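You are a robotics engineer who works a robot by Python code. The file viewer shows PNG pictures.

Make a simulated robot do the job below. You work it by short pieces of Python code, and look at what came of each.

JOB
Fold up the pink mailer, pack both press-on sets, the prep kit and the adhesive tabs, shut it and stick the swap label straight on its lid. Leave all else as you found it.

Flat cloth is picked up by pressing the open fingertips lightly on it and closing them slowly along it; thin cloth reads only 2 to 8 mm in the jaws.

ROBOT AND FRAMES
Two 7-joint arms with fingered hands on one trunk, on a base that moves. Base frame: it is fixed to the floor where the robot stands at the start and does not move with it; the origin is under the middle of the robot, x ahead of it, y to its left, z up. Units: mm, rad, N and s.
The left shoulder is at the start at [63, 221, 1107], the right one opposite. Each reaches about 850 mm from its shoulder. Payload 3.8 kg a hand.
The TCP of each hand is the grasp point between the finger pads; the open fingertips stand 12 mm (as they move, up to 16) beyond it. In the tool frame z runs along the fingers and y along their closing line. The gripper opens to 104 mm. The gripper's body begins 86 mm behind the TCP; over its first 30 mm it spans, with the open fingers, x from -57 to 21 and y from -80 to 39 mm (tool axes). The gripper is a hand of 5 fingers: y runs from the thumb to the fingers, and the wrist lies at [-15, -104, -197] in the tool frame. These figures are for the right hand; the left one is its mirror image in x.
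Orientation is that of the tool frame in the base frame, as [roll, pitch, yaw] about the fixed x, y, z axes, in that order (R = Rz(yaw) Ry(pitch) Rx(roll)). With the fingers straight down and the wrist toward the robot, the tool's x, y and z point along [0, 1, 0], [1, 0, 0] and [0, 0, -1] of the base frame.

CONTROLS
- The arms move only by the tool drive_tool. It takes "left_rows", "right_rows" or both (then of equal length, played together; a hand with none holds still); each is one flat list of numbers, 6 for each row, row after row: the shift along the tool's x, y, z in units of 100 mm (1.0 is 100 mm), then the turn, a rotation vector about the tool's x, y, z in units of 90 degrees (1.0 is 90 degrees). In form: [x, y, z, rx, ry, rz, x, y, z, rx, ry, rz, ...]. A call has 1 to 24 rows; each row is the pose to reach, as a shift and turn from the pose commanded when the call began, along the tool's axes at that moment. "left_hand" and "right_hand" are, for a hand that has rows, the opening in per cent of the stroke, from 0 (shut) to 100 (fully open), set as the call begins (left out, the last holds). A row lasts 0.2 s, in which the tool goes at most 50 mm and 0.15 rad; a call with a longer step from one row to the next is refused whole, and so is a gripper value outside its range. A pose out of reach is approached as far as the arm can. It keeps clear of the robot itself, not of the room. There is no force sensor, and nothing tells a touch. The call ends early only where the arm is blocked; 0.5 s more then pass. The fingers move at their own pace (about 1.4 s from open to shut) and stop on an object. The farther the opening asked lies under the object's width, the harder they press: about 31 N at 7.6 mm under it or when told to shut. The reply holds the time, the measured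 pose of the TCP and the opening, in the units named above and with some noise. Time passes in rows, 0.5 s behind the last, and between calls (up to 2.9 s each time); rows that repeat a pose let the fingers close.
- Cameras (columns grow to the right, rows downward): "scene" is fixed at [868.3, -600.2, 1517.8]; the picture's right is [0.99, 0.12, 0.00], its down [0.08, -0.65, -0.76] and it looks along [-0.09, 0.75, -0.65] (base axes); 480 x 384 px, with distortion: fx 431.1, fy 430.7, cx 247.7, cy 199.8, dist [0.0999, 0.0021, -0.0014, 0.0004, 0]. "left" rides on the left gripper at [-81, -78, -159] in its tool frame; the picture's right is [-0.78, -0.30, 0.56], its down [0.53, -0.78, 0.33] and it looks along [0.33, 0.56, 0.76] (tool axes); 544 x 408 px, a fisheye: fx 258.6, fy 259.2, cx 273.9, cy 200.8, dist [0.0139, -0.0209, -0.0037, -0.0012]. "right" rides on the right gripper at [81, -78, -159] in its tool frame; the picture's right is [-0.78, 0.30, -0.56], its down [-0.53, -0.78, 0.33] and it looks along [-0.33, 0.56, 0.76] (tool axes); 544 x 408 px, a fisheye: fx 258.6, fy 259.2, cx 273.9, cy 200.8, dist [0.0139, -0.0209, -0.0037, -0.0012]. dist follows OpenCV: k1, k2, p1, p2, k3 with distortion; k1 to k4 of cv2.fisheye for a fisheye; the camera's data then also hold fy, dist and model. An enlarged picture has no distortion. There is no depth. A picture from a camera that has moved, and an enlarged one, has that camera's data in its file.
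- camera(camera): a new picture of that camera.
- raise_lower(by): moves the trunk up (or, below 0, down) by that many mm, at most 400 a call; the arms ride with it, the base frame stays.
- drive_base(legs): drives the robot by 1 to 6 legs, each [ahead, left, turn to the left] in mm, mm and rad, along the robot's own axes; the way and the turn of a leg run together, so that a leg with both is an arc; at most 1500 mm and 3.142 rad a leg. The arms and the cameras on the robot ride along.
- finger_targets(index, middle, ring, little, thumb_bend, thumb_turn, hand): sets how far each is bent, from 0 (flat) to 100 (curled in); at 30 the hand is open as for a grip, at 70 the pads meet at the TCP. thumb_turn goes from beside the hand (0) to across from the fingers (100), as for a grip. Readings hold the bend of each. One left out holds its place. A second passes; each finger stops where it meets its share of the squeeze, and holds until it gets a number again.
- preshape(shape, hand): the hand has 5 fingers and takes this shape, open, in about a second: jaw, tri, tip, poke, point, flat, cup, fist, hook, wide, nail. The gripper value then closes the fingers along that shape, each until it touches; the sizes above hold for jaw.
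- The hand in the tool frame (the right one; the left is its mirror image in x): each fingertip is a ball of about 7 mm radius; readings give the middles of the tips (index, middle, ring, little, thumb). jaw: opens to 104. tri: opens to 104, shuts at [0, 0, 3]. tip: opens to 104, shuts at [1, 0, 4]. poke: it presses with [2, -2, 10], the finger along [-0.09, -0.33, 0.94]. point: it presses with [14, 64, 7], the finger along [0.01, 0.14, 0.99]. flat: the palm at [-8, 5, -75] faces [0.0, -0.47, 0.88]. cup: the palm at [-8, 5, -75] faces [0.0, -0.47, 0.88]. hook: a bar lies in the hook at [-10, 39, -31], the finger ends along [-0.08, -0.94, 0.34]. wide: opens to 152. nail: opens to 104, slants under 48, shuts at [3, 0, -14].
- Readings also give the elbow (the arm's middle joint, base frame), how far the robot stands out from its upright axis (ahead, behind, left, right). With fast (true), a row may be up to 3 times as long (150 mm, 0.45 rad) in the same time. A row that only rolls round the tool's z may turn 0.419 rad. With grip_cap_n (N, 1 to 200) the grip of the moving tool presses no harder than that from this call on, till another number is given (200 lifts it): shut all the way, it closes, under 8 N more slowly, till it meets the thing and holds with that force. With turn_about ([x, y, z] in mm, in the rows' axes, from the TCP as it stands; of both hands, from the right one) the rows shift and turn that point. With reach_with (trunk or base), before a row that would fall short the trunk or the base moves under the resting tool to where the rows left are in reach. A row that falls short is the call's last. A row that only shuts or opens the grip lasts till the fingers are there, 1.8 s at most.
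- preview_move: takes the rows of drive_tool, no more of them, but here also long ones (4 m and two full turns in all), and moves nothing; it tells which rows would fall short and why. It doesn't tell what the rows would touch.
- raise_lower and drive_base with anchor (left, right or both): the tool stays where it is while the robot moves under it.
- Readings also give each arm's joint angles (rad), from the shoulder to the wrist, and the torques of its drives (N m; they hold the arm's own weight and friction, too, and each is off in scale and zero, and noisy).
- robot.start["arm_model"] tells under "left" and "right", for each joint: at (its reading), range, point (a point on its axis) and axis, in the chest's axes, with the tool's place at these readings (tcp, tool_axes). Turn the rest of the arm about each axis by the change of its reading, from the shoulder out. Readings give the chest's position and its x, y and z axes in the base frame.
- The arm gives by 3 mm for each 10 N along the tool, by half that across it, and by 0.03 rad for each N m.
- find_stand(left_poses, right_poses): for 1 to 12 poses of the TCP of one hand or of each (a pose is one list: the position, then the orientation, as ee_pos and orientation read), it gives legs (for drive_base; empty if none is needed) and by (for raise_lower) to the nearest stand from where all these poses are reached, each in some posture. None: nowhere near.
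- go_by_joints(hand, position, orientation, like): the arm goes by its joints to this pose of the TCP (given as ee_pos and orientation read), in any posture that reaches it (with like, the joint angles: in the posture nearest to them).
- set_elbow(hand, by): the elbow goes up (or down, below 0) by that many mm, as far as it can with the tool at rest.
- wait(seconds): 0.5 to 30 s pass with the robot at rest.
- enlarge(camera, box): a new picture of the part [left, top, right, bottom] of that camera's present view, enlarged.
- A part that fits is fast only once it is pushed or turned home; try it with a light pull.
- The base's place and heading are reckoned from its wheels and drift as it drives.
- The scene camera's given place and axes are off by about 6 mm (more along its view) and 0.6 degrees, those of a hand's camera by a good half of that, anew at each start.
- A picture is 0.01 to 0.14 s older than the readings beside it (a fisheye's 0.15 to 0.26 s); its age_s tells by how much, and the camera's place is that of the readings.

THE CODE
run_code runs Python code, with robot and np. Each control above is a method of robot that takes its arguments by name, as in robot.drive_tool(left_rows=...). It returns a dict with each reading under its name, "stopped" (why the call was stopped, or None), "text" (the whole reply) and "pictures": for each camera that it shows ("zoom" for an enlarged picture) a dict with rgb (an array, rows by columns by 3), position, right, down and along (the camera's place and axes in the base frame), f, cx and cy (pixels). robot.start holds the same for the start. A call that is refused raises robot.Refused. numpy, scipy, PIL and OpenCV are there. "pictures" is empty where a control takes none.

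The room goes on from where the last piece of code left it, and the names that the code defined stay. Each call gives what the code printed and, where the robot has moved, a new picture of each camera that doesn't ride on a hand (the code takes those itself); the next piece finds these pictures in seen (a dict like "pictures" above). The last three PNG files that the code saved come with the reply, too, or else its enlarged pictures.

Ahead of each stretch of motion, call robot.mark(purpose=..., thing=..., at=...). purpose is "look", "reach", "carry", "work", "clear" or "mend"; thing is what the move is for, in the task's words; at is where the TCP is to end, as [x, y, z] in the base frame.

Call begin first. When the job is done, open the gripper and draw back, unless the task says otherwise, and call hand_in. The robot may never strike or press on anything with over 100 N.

Request:
begin()

```text
The code runs in /workdir/runs/start0.
clock: 0.0
left_ee_pos: [526.4, 214.5, 921.4]
left_orientation: [3.141, -0.001, 1.571]
left_opening: 103.7
left_shape: jaw
left_bend: [30.0, 30.0, 30.0, 30.0, 30.0, 97.0]
left_fingertips: [[-6.1, 58.2, 2.8], [11.0, 58.4, 4.3], [28.4, 59.5, 0.1], [43.1, 57.2, -19.4], [0.1, -59.3, 1.6]]
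left_joint angles: [0.665, 0.302, -0.117, 2.108, 0.29, -1.887, 0.264]
left_joint torques: [10.21, 2.76, 2.64, 4.66, -0.23, 1.0, -0.17]
left_elbow: [218.4, 303.0, 871.1]
right_ee_pos: [486.6, -163.6, 932.4]
right_orientation: [3.14, 0.0, 1.573]
right_opening: 103.5
right_shape: jaw
right_bend: [30.0, 30.0, 30.0, 30.0, 30.0, 97.0]
right_fingertips: [[5.7, 57.9, 2.9], [-10.3, 58.9, 3.5], [-27.9, 59.5, -0.3], [-43.1, 57.5, -18.0], [-0.4, -59.2, 2.5]]
right_joint angles: [0.646, 0.213, -0.223, 2.248, 0.178, -2.009, 0.339]
right_joint torques: [10.07, 0.02, 1.66, 2.71, -0.34, 0.76, 0.01]
right_elbow: [216.2, -275.4, 862.6]
trunk travel left (down, up): [-189.0, 267.0]
robot x, y, heading: [0.4, 4.3, -0.003]
stands out: [603.0, 316.0, 368.0, 334.0]
chest position: [24.2, 0.0, 1114.7]
chest axes: [[0.9824, 0.0, -0.1866], [0.0, 1.0, 0.0], [0.1866, 0.0, 0.9824]]
at 0 s; pictures: scene
```

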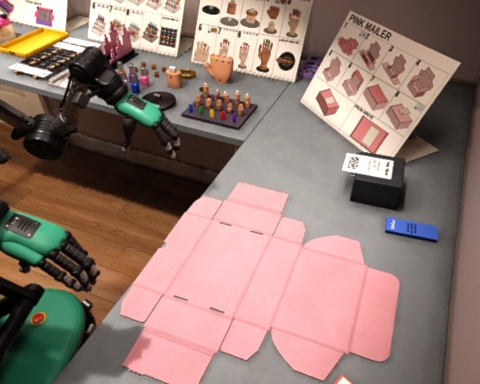

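```python
from PIL import Image
import cv2, json
def save(p,name,scale=1):
    im=Image.fromarray(p['rgb'])
    if scale!=1: im=im.resize((int(im.width*scale),int(im.height*scale)),Image.LANCZOS)
    im.save(name)
print(robot.start.keys())
print({k:v for k,v in robot.start['pictures']['scene'].items() if k!='rgb'})
print(robot.start['arm_model'])
r=robot.enlarge(camera='scene',box=[295,5,465,165])
print(r['text'])
z=r['pictures']['zoom']; print(z['rgb'].shape,{k:v for k,v in z.items() if k!='rgb'})
save(z,'card.png')
L=robot.camera(camera='left')['pictures']['left']; save(L,'l.png',2)
R=robot.camera(camera='right')['pictures']['right']; save(R,'r.png',2)
print({k:v for k,v in L.items() if k!='rgb'})
```

```text
dict_keys(['stopped', 'text', 'clock', 'left_ee_pos', 'left_orientation', 'left_opening', 'left_shape', 'left_bend', 'left_fingertips', 'left_joint angles', 'left_joint torques', 'left_elbow', 'right_ee_pos', 'right_orientation', 'right_opening', 'right_shape', 'right_bend', 'right_fingertips', 'right_joint angles', 'right_joint torques', 'right_elbow', 'trunk travel left (down, up)', 'robot x, y, heading', 'stands out', 'chest position', 'chest axes', 'pictures', 'arm_model'])
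{'position': array([ 868.3, -600.2, 1517.8]), 'right': array([0.9922, 0.1249, 0.    ]), 'down': array([ 0.0815, -0.6475, -0.7577]), 'along': array([-0.0946,  0.7518, -0.6526]), 'f': 431.1, 'cx': 247.7, 'cy': 199.8, 'fy': 430.7, 'dist': array([ 0.0999,  0.0021, -0.0014,  0.0004,  0.    ]), 'model': 'radial', 'age_s': 0.054}
{'left': {'at': [0.66445, 0.30142, -0.11694, 2.10906, 0.28903, -1.88583, 0.26372], 'range': [[-1.15192, 2.96706], [-0.40143, 2.56563], [-2.56563, 2.56563], [0.03491, 2.51327], [-2.86234, 2.86234], [-2.00713, 2.00713], [-3.00197, 3.00197]], 'point': [[39.7, 152.1, 0.2], [39.7, 221.1, 0.2], [91.3, 247.1, -65.6], [235.4, 304.5, -202.0], [303.2, 284.3, -119.0], [389.7, 229.0, 79.0], [430.4, 229.0, 42.0]], 'axis': [[0.0, -1.0, 0.0], [0.7871, 0.0, 0.6168], [-0.589, -0.2969, 0.7516], [0.09, -0.9484, -0.3041], [-0.3877, 0.2479, -0.8878], [-0.1753, -0.9654, -0.193], [-0.7403, 0.0, 0.6723]], 'slides': [False, False, False, False, False, False, False], 'tcp': [529.1, 214.0, -95.3], 'tool_axes': [[-0.0001, 1.0, 0.0], [0.9824, 0.0001, 0.1866], [0.1866, 0.0, -0.9824]]}, 'right': {'at': [0.64577, 0.21258, -0.22288, 2.24781, 0.17855, -2.0094, 0.33824], 'range': [[-1.15192, 2.96706], [-0.40143, 2.56563], [-2.56563, 2.56563], [0.03491, 2.51327], [-2.86234, 2.86234], [-2.00713, 2.00713], [-3.00197, 3.00197]], 'point': [[39.7, -152.1, 0.2], [39.7, -221.1, 0.2], [91.2, -239.6, -68.2], [235.4, -276.3, -211.5], [291.2, -245.6, -123.0], [349.2, -178.6, 81.7], [389.9, -178.6, 44.7]], 'axis': [[0.0, -1.0, 0.0], [-0.7985, 0.0, -0.602], [0.5884, -0.2109, -0.7806], [0.0527, -0.9533, 0.2973], [0.2602, 0.3005, 0.9176], [0.2231, -0.9433, 0.2457], [0.74, -0.0002, -0.6726]], 'slides': [False, False, False, False, False, False, False], 'tcp': [488.6, -163.7, -92.7], 'tool_axes': [[0.0002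, 1.0, -0.0001], [0.9825, -0.0002, 0.1862], [0.1862, -0.0001, -0.9825]]}}
2.45 times; it has an f, cx and cy of its own
(384, 480, 3) {'position': array([ 868.3, -600.2, 1517.8]), 'right': array([0.9922, 0.1249, 0.    ]), 'down': array([ 0.0815, -0.6475, -0.7577]), 'along': array([-0.0946,  0.7518, -0.6526]), 'f': 1055.8, 'cx': -76.3, 'cy': 466.8, 'age_s': 0.054}
{'position': array([ 447.5,  132. , 1080.8]), 'right': array([-0.2959, -0.7764, -0.5564]), 'down': array([-0.777 ,  0.5345, -0.3326]), 'along': array([ 0.5556,  0.3339, -0.7614]), 'f': 258.6, 'cx': 273.9, 'cy': 200.8, 'fy': 259.2, 'dist': array([ 0.0139, -0.0209, -0.0037, -0.0012]), 'model': 'fisheye', 'age_s': 0.199}
at 0 s; pictures: card.png, l.png, r.png
```

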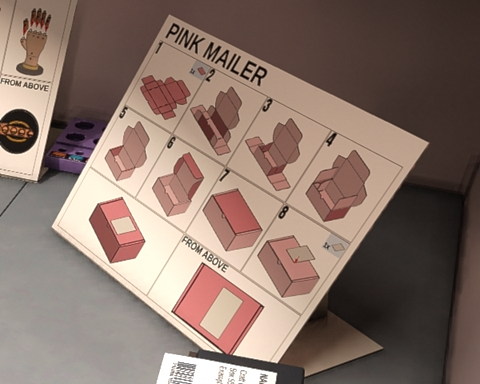

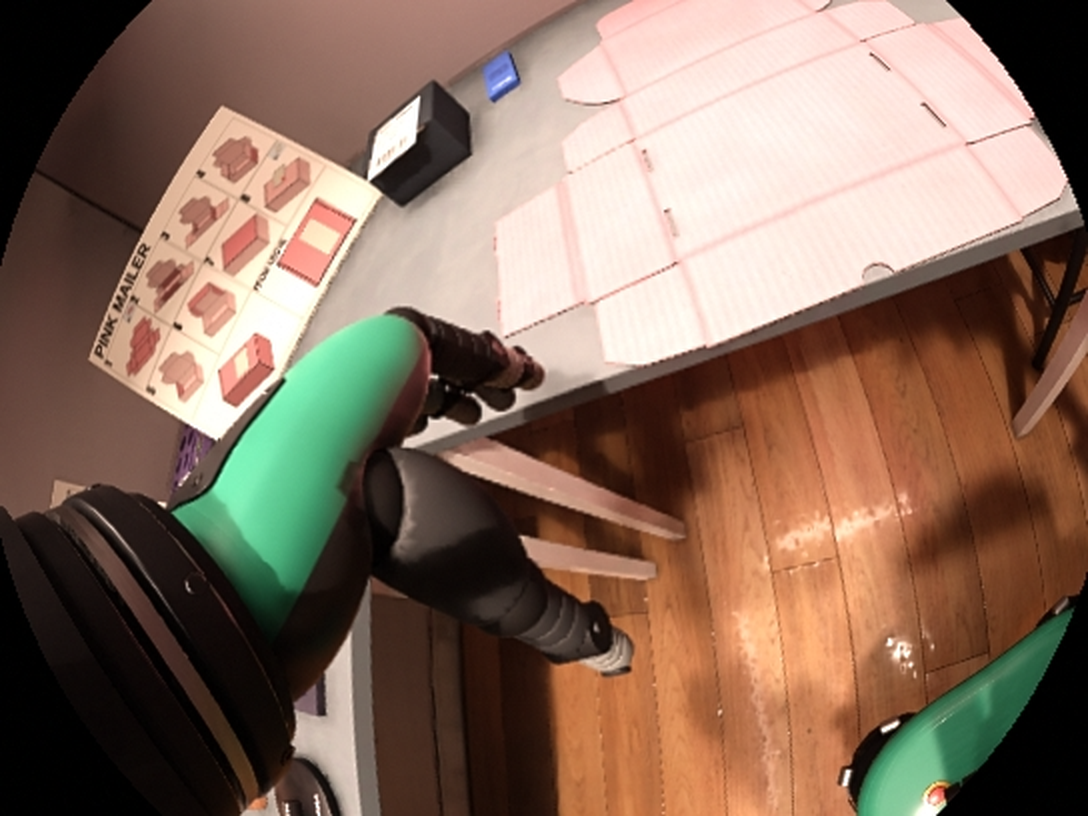

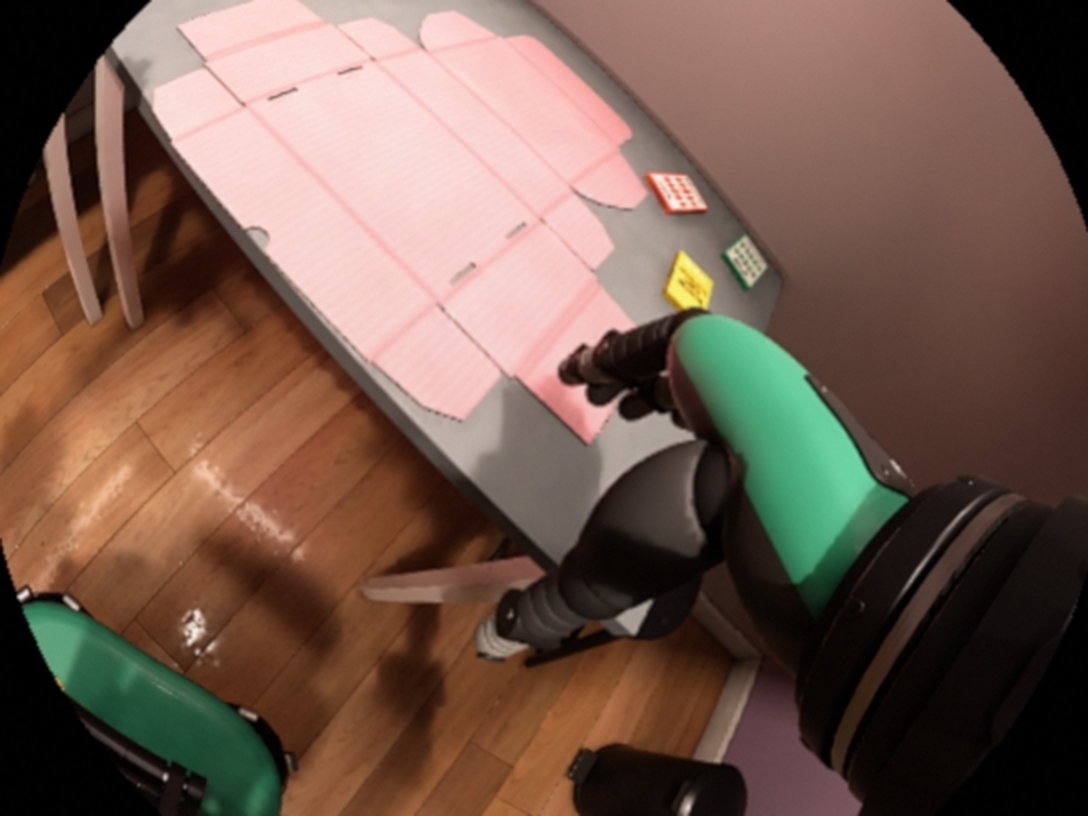

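```python
def zoom(cam,box,name,scale=2):
    r=robot.enlarge(camera=cam,box=box); z=r['pictures']['zoom']; save(z,name,scale); return z
zoom('scene',[325,20,405,84],'a.png',2.5)
zoom('scene',[375,45,455,109],'b.png',2.5)
zoom('scene',[305,55,385,119],'c.png',2.5)
```

```text
at 0 s; pictures: a.png, b.png, c.png
```

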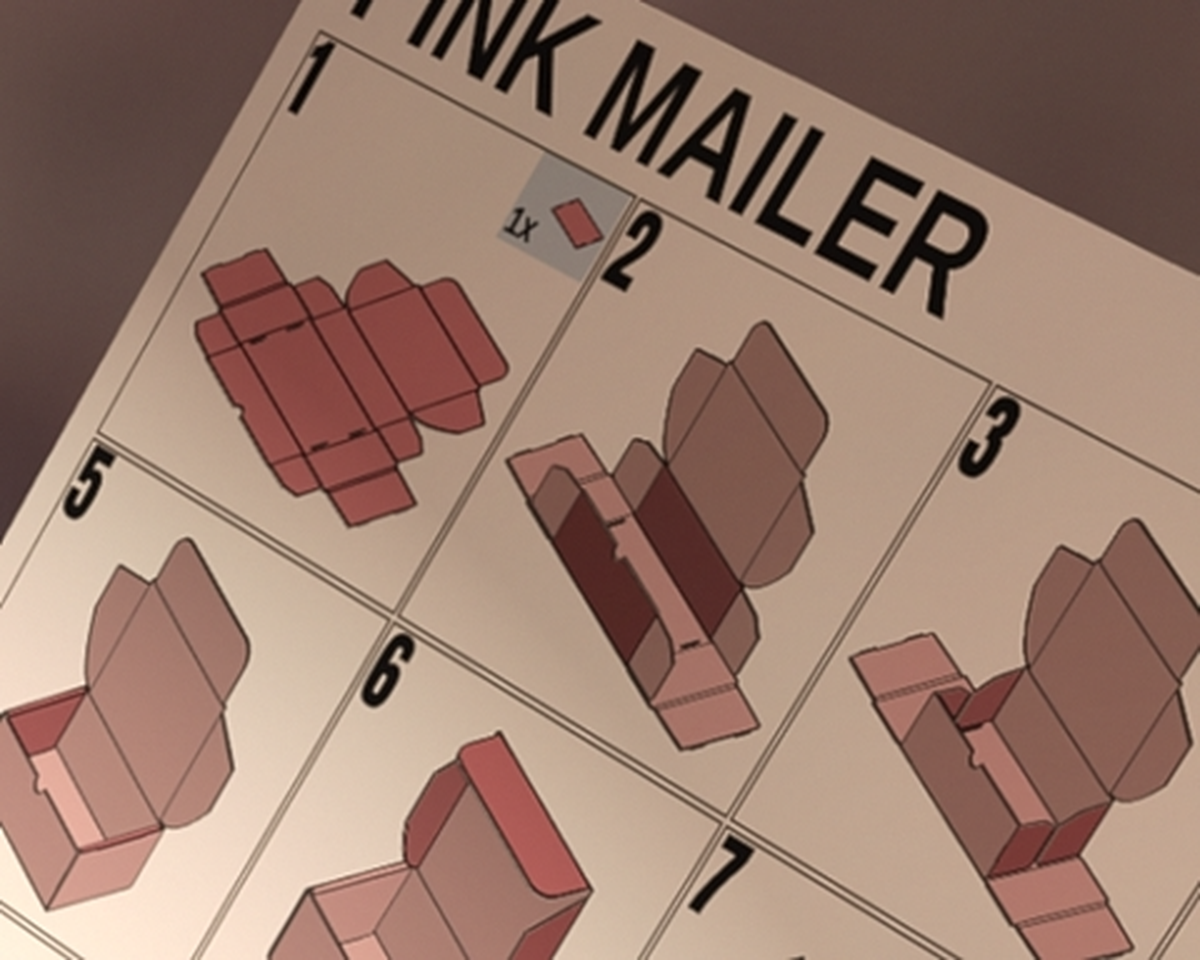

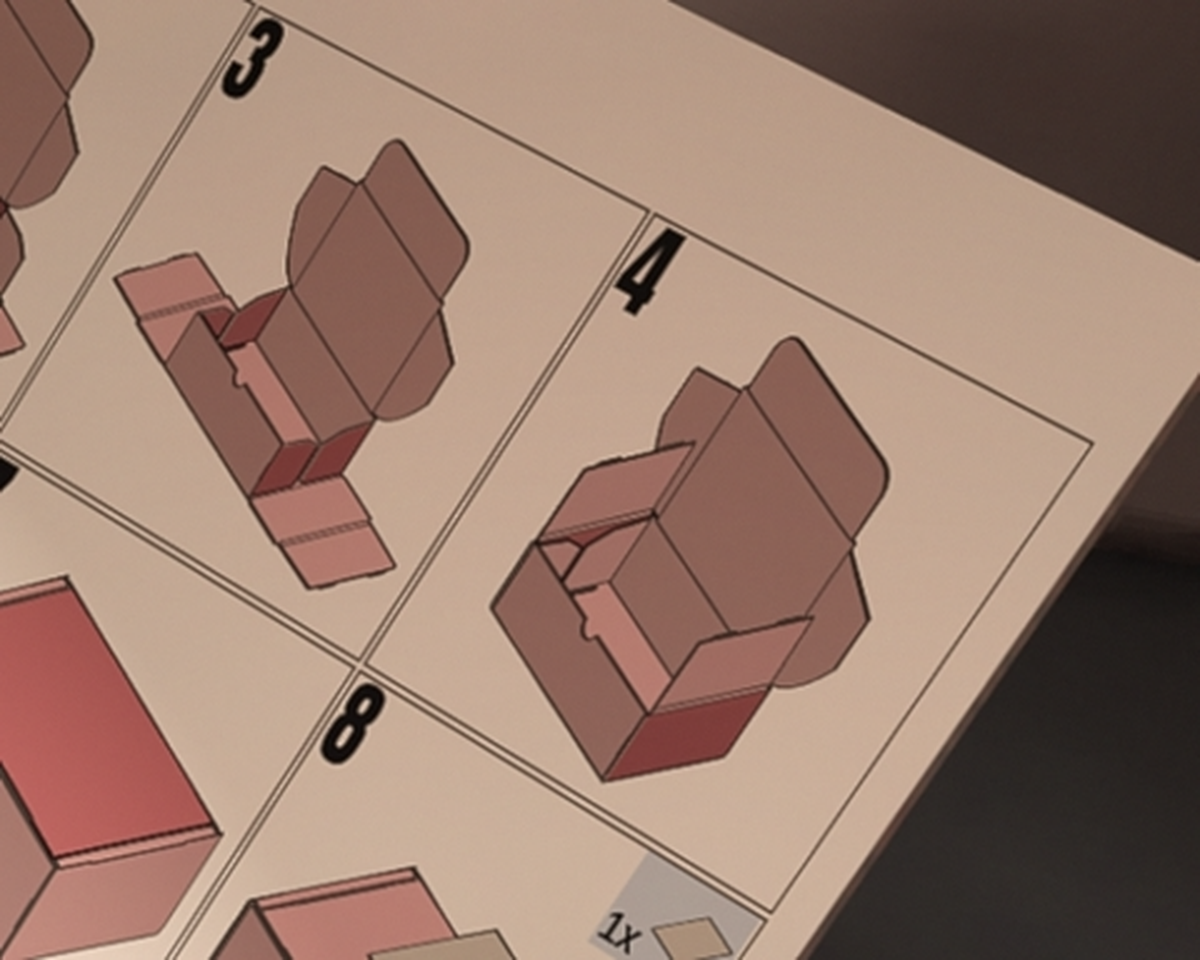

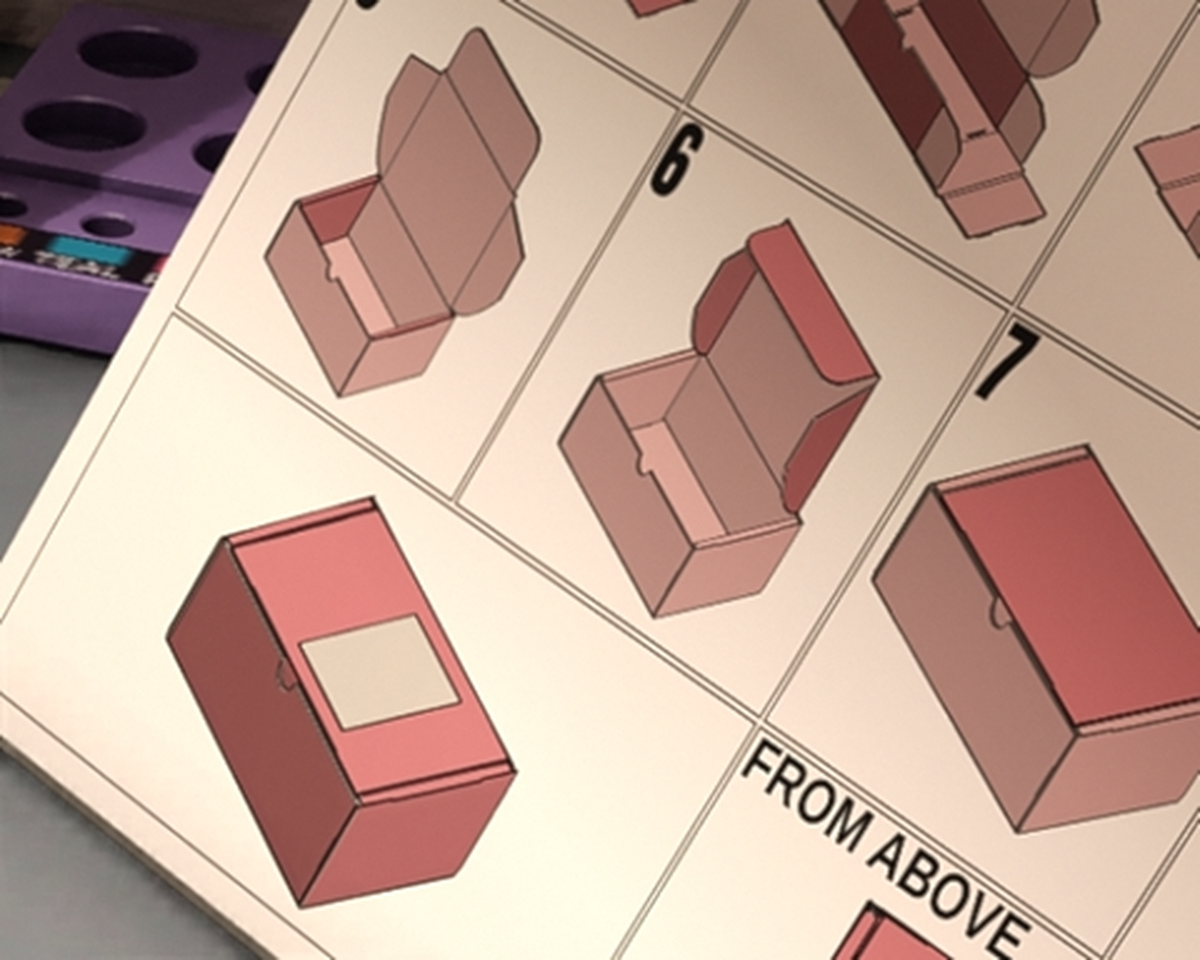

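```python
zoom('scene',[345,90,425,154],'a.png',2.5)
zoom('scene',[335,140,415,210],'b.png',2.5)
zoom('left',[30,40,210,230],'c.png',2.5)
```

```text
at 0 s; pictures: a.png, b.png, c.png
```

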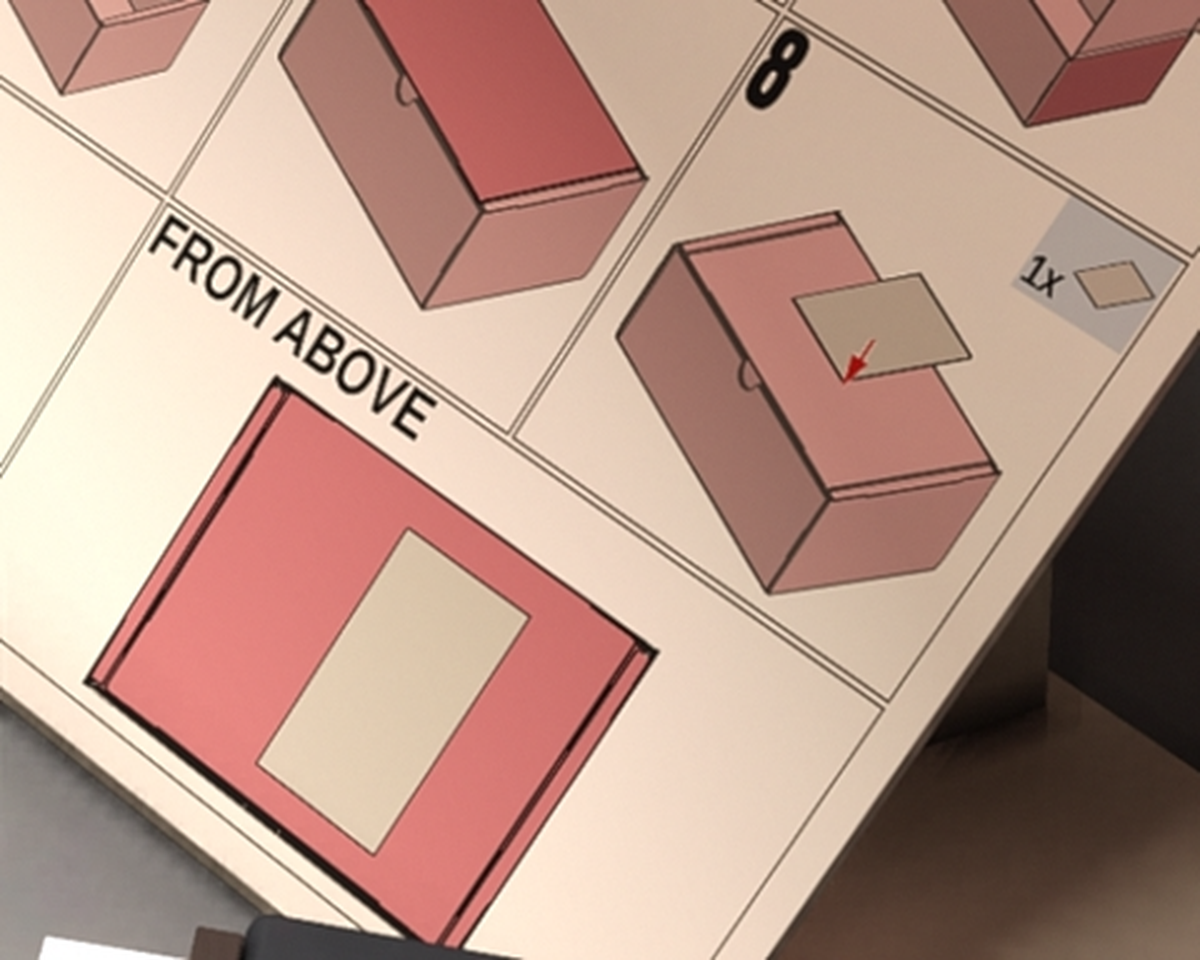

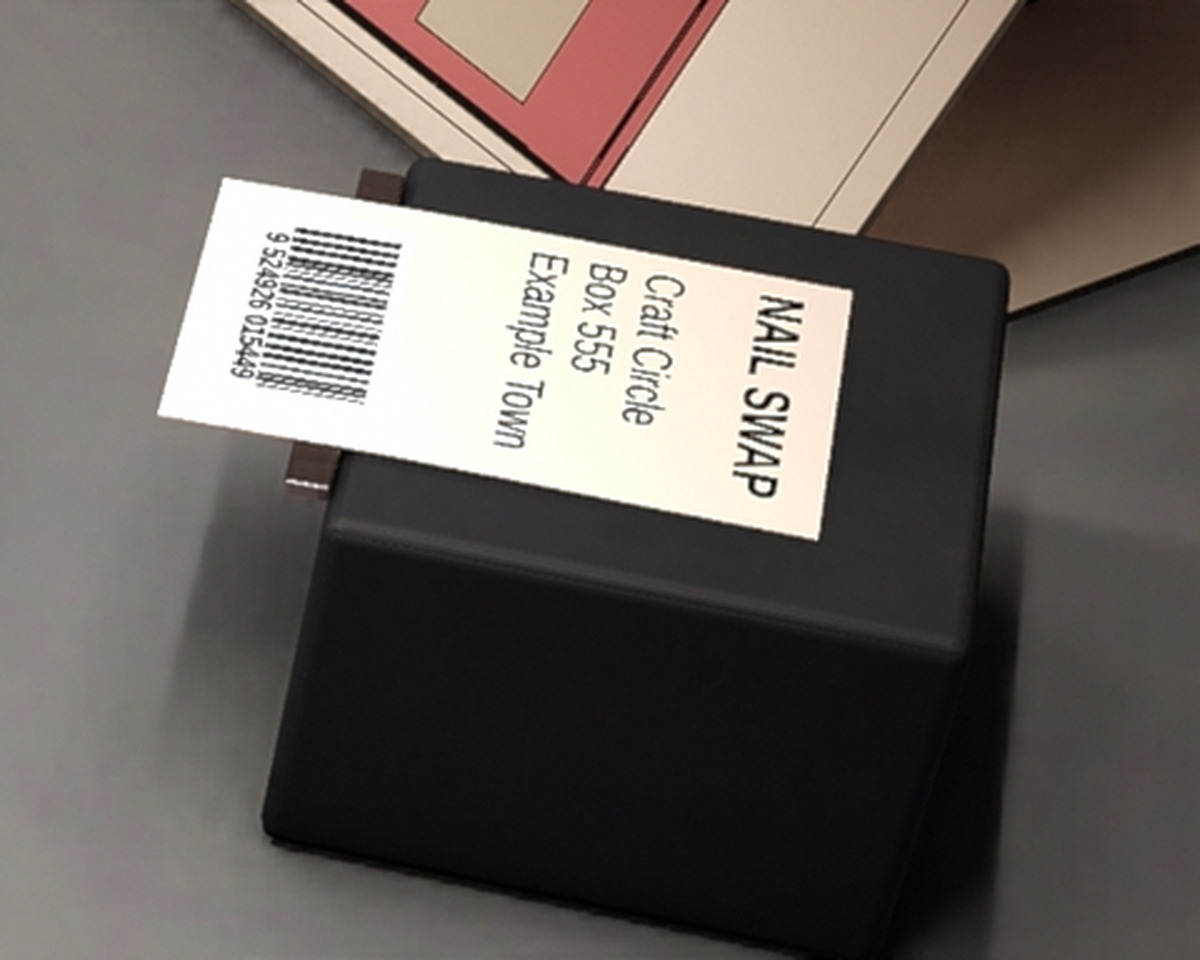

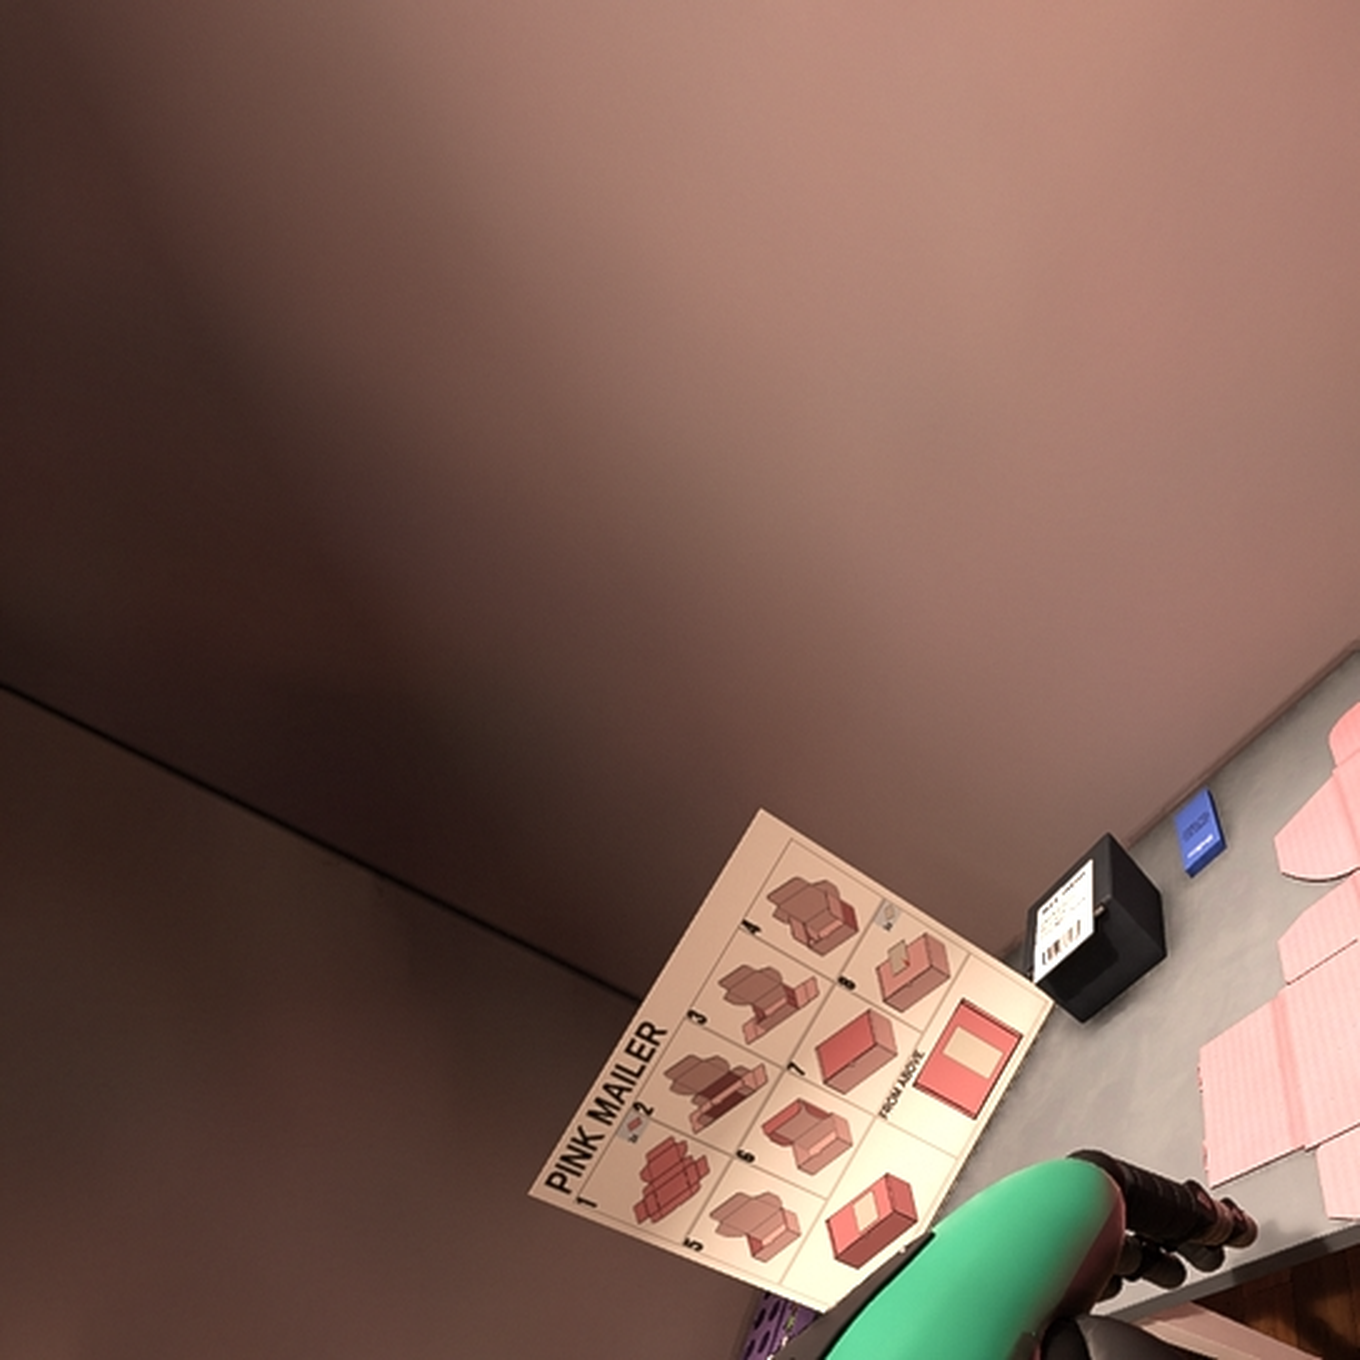

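```python
from scipy.spatial.transform import Rotation as Rot
from scipy.optimize import least_squares
def proj(p,X):
    X=np.atleast_2d(np.array(X,float))-p['position']
    x=X@p['right'];y=X@p['down'];z=X@p['along']
    f=p['f'];fy=p.get('fy',f);m=p.get('model')
    if m=='fisheye':
        r=np.hypot(x,y)+1e-9;th=np.arctan2(r,z);k=p['dist']
        td=th*(1+k[0]*th**2+k[1]*th**4+k[2]*th**6+k[3]*th**8)
        u=td*x/r;v=td*y/r
    else:
        u=x/z;v=y/z
        if m=='radial':
            k1,k2,p1,p2,k3=p['dist'];r2=u*u+v*v;c=1+k1*r2+k2*r2**2+k3*r2**3
            u,v=u*c+2*p1*u*v+p2*(r2+2*u*u),v*c+p1*(r2+2*v*v)+2*p2*u*v
    return np.stack([f*u+p['cx'],fy*v+p['cy']],-1)
def ray(p,uv):
    f=p['f'];fy=p.get('fy',f);m=p.get('model')
    u=(uv[0]-p['cx'])/f;v=(uv[1]-p['cy'])/fy
    if m=='fisheye':
        td=np.hypot(u,v)+1e-12;k=p['dist'];th=td
        for i in range(50): th=td/(1+k[0]*th**2+k[1]*th**4+k[2]*th**6+k[3]*th**8)
        d=np.array([np.sin(th)*u/td,np.sin(th)*v/td,np.cos(th)])
    elif m=='radial':
        K=np.array([[f,0,p['cx']],[0,fy,p['cy']],[0,0,1]])
        q=cv2.undistortPoints(np.array([[uv]],float),K,np.array(p['dist']))[0,0]; d=np.array([q[0],q[1],1])
    else: d=np.array([u,v,1])
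    d=d[0]*p['right']+d[1]*p['down']+d[2]*p['along']
    return d/np.linalg.norm(d)
def onz(p,uv,z):
    d=ray(p,uv);return p['position']+d*(z-p['position'][2])/d[2]
def tri(obs):
    A=np.zeros((3,3));b=np.zeros(3)
    for p,uv in obs:
        d=ray(p,uv);M=np.eye(3)-np.outer(d,d);A+=M;b+=M@p['position']
    X=np.linalg.solve(A,b)
    return X,[float(np.linalg.norm(np.cross(X-p['position'],ray(p,uv)))) for p,uv in obs]
S0=robot.camera(camera='scene')['pictures']['scene']; L0=L; R0=R
save(S0,'s.png',3)
pts={'slotLF':((225.5,224.5),(671/2,222/2),(283/2,94/2)),'slotLB':((257,233),(647/2,159/2),(350/2,70/2)),'slotRF':((181,297.5),(933/2,114/2),(463/2,272/2)),'slotRB':((217,309.5),(879/2,61/2),(516/2,230/2))}
for k,(a,b,c) in pts.items():
    print(k,tri([(S0,a),(L0,b),(R0,c)]),tri([(L0,b),(R0,c)]))
```

```text
slotLF (array([722.59657832, 112.37975343, 805.96582078]), [8.645765503990674, 3.767057683455284, 5.684946451814633]) (array([726.54267986, 110.52042657, 798.03138825]), [0.7823882901869077, 0.7823882901867869])
slotLB (array([799.07092763,  94.0040394 , 805.95271727]), [8.44573964131147, 4.090168595207157, 4.75877106159174]) (array([801.20251815,  91.51090558, 800.50475506]), [0.6413863043771043, 0.6413863043768567])
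slotRF (array([ 667.47441462, -102.49781248,  809.32916159]), [7.484599904674769, 5.16449512912227, 4.234902983764802]) (array([ 667.45321827, -106.60838667,  805.33622624]), [2.5442430167396806, 2.544243016739467])
slotRB (array([ 743.07932016, -120.97904975,  808.29236358]), [7.51880566830028, 4.886060420934766, 3.708851780484392]) (array([ 742.53223223, -124.59681668,  805.31197141]), [1.948074219310652, 1.9480742193106433])
at 0 s; pictures: s.png
```

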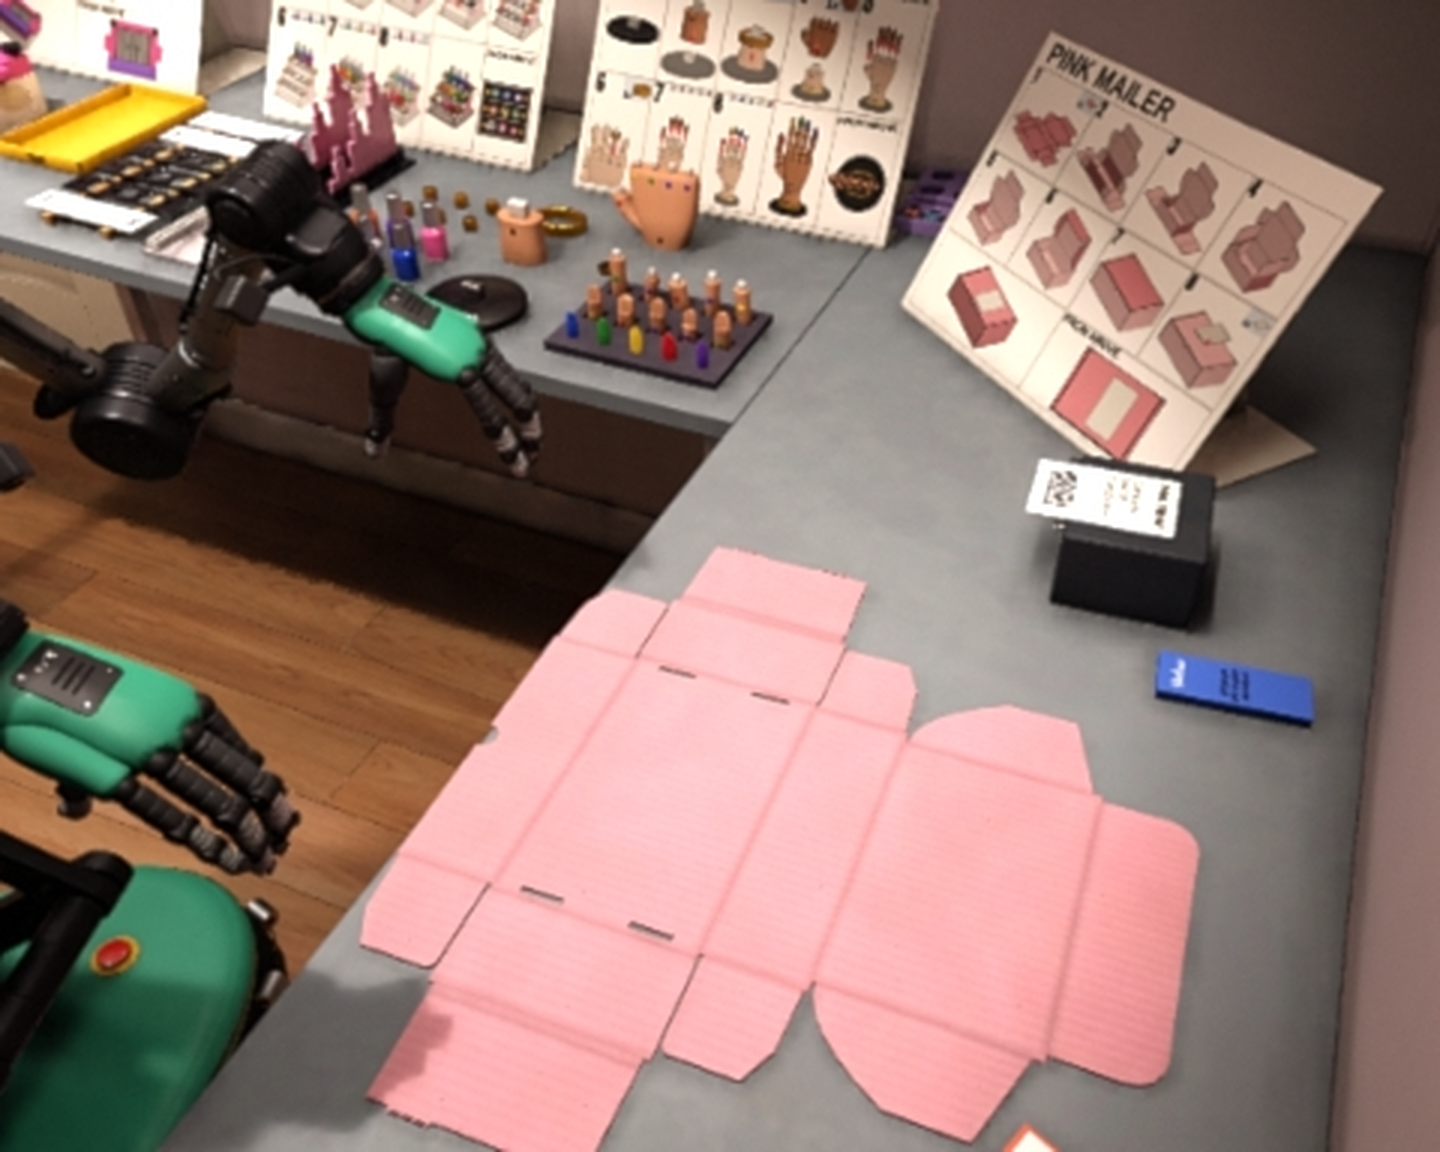

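```python
def topview(p,z,x0,x1,y0,y1,s=1.5,grid=50):
    # image: up = +x, left = +y
    H=int((x1-x0)*s);W=int((y1-y0)*s)
    xs=x1-(np.arange(H)+.5)/s;ys=y1-(np.arange(W)+.5)/s
    X,Y=np.meshgrid(xs,ys,indexing='ij')
    uv=proj(p,np.stack([X.ravel(),Y.ravel(),np.full(X.size,z)],-1)).reshape(H,W,2).astype(np.float32)
    im=cv2.remap(p['rgb'],uv[...,0],uv[...,1],cv2.INTER_CUBIC)
    im=np.ascontiguousarray(im)
    if grid:
        for x in range(int(np.ceil(x0/grid))*grid,int(x1),grid):
            r=int((x1-x)*s);cv2.line(im,(0,r),(8,r),(0,255,255),1);cv2.putText(im,str(x),(10,r+4),0,0.4,(0,255,255),1)
            for y in range(int(np.ceil(y0/grid))*grid,int(y1),grid):
                cv2.circle(im,(int((y1-y)*s),r),1,(0,90,255),-1)
        for y in range(int(np.ceil(y0/grid))*grid,int(y1),grid):
            c=int((y1-y)*s);cv2.line(im,(c,0),(c,8),(0,255,255),1);cv2.putText(im,str(y),(c-12,20),0,0.4,(0,255,255),1)
    return im
Image.fromarray(topview(S0,802,520,1250,-550,550,1.2)).save('a.png')
Image.fromarray(topview(L0,802,520,1250,-550,550,1.2)).save('b.png')
Image.fromarray(topview(R0,802,520,1250,-650,450,1.2)).save('c.png')
```

```text
at 0 s; pictures: a.png, b.png, c.png
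```

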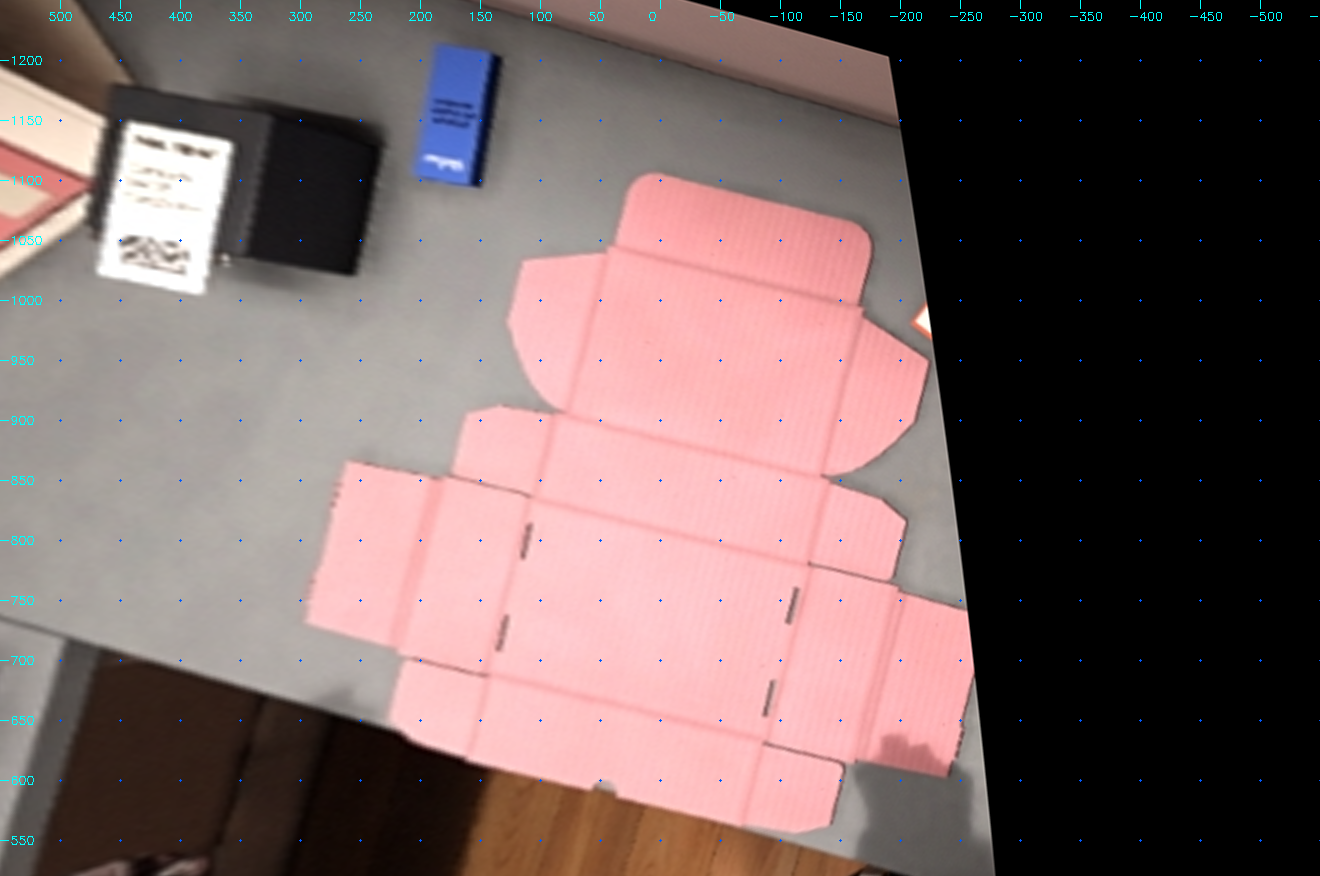

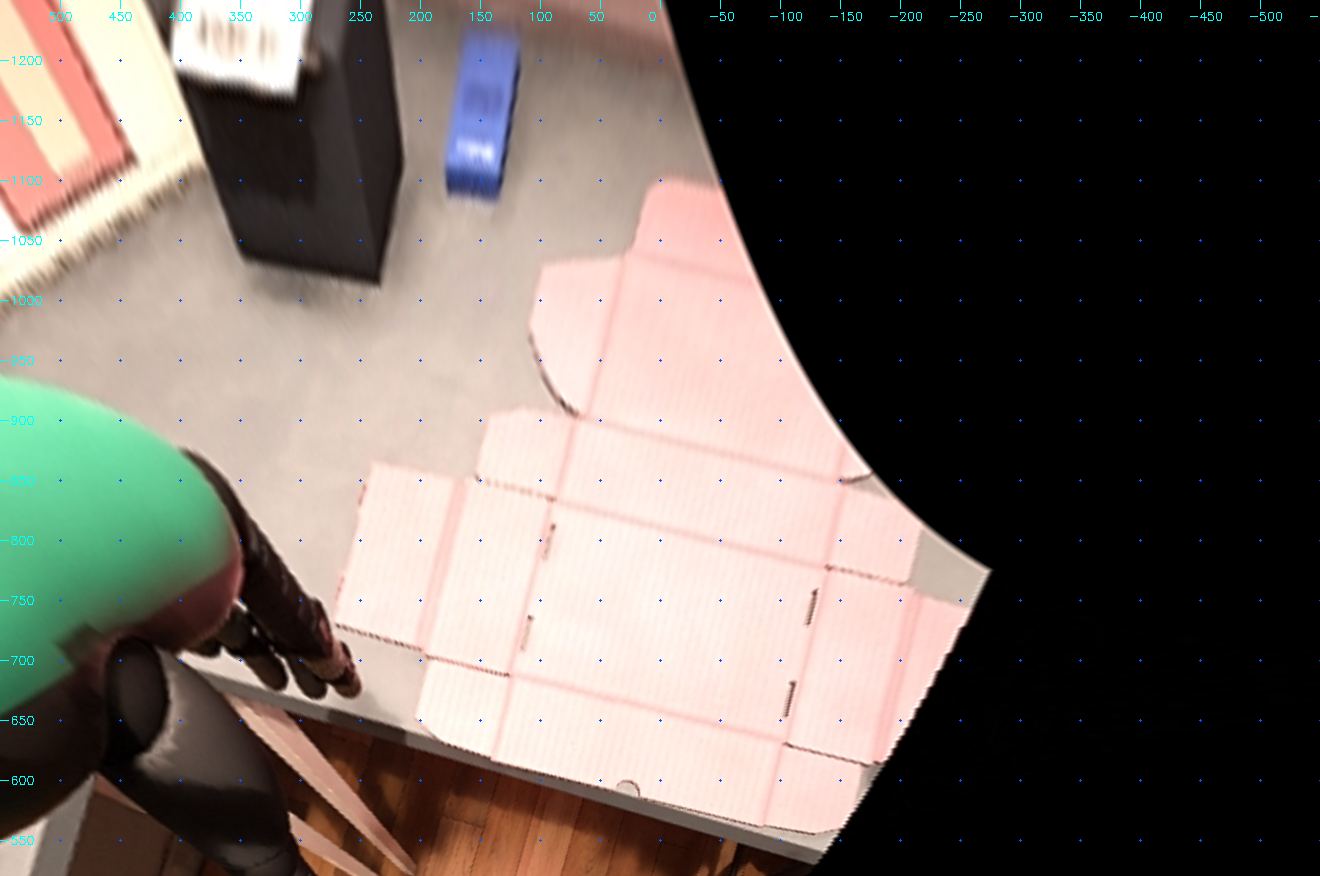

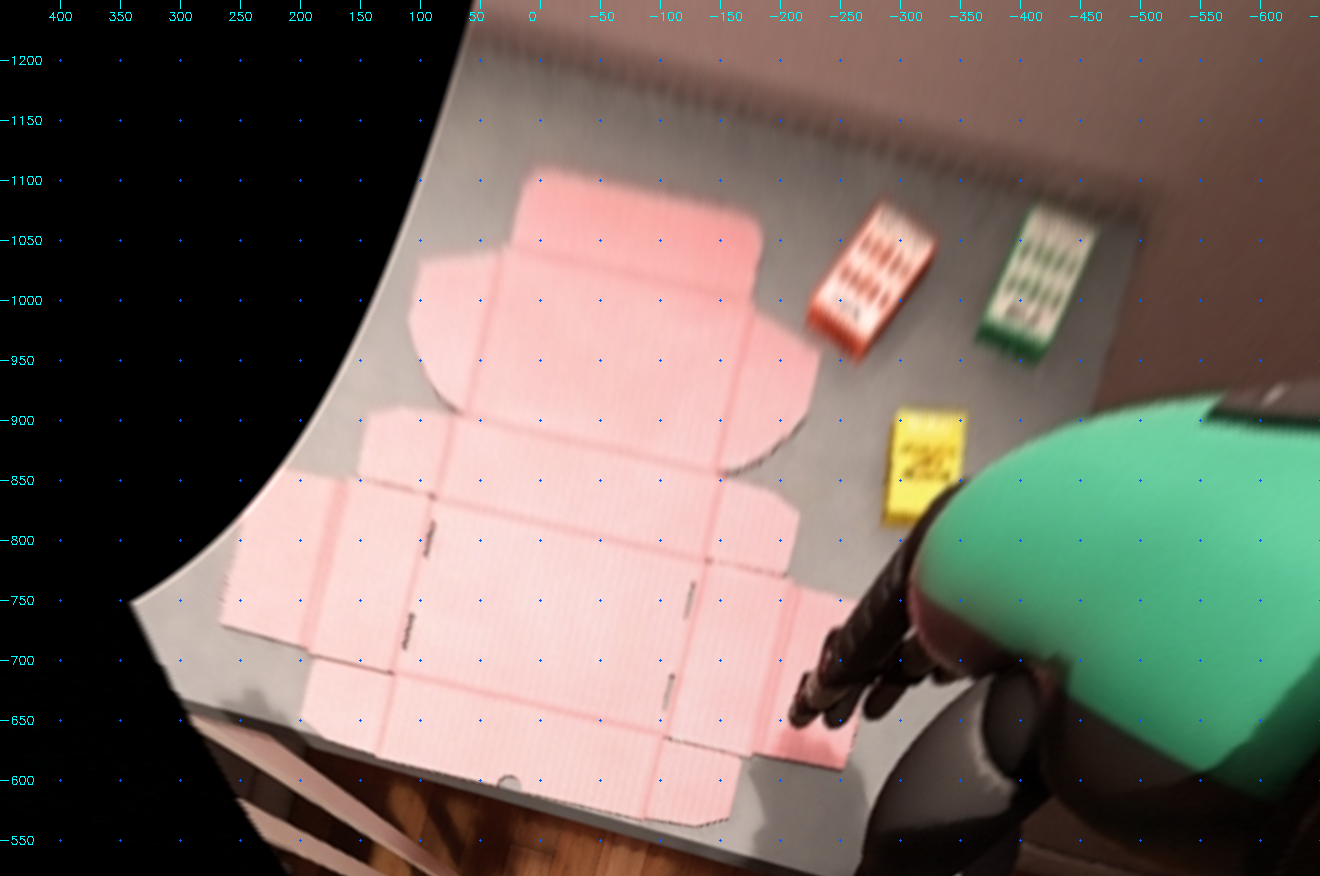

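```python
zoom('right',[300,70,400,170],'a.png',2)
zoom('scene',[370,195,450,260],'b.png',2)
zoom('left',[380,70,520,175],'c.png',2)
```

```text
at 0 s; pictures: a.png, b.png, c.png
```

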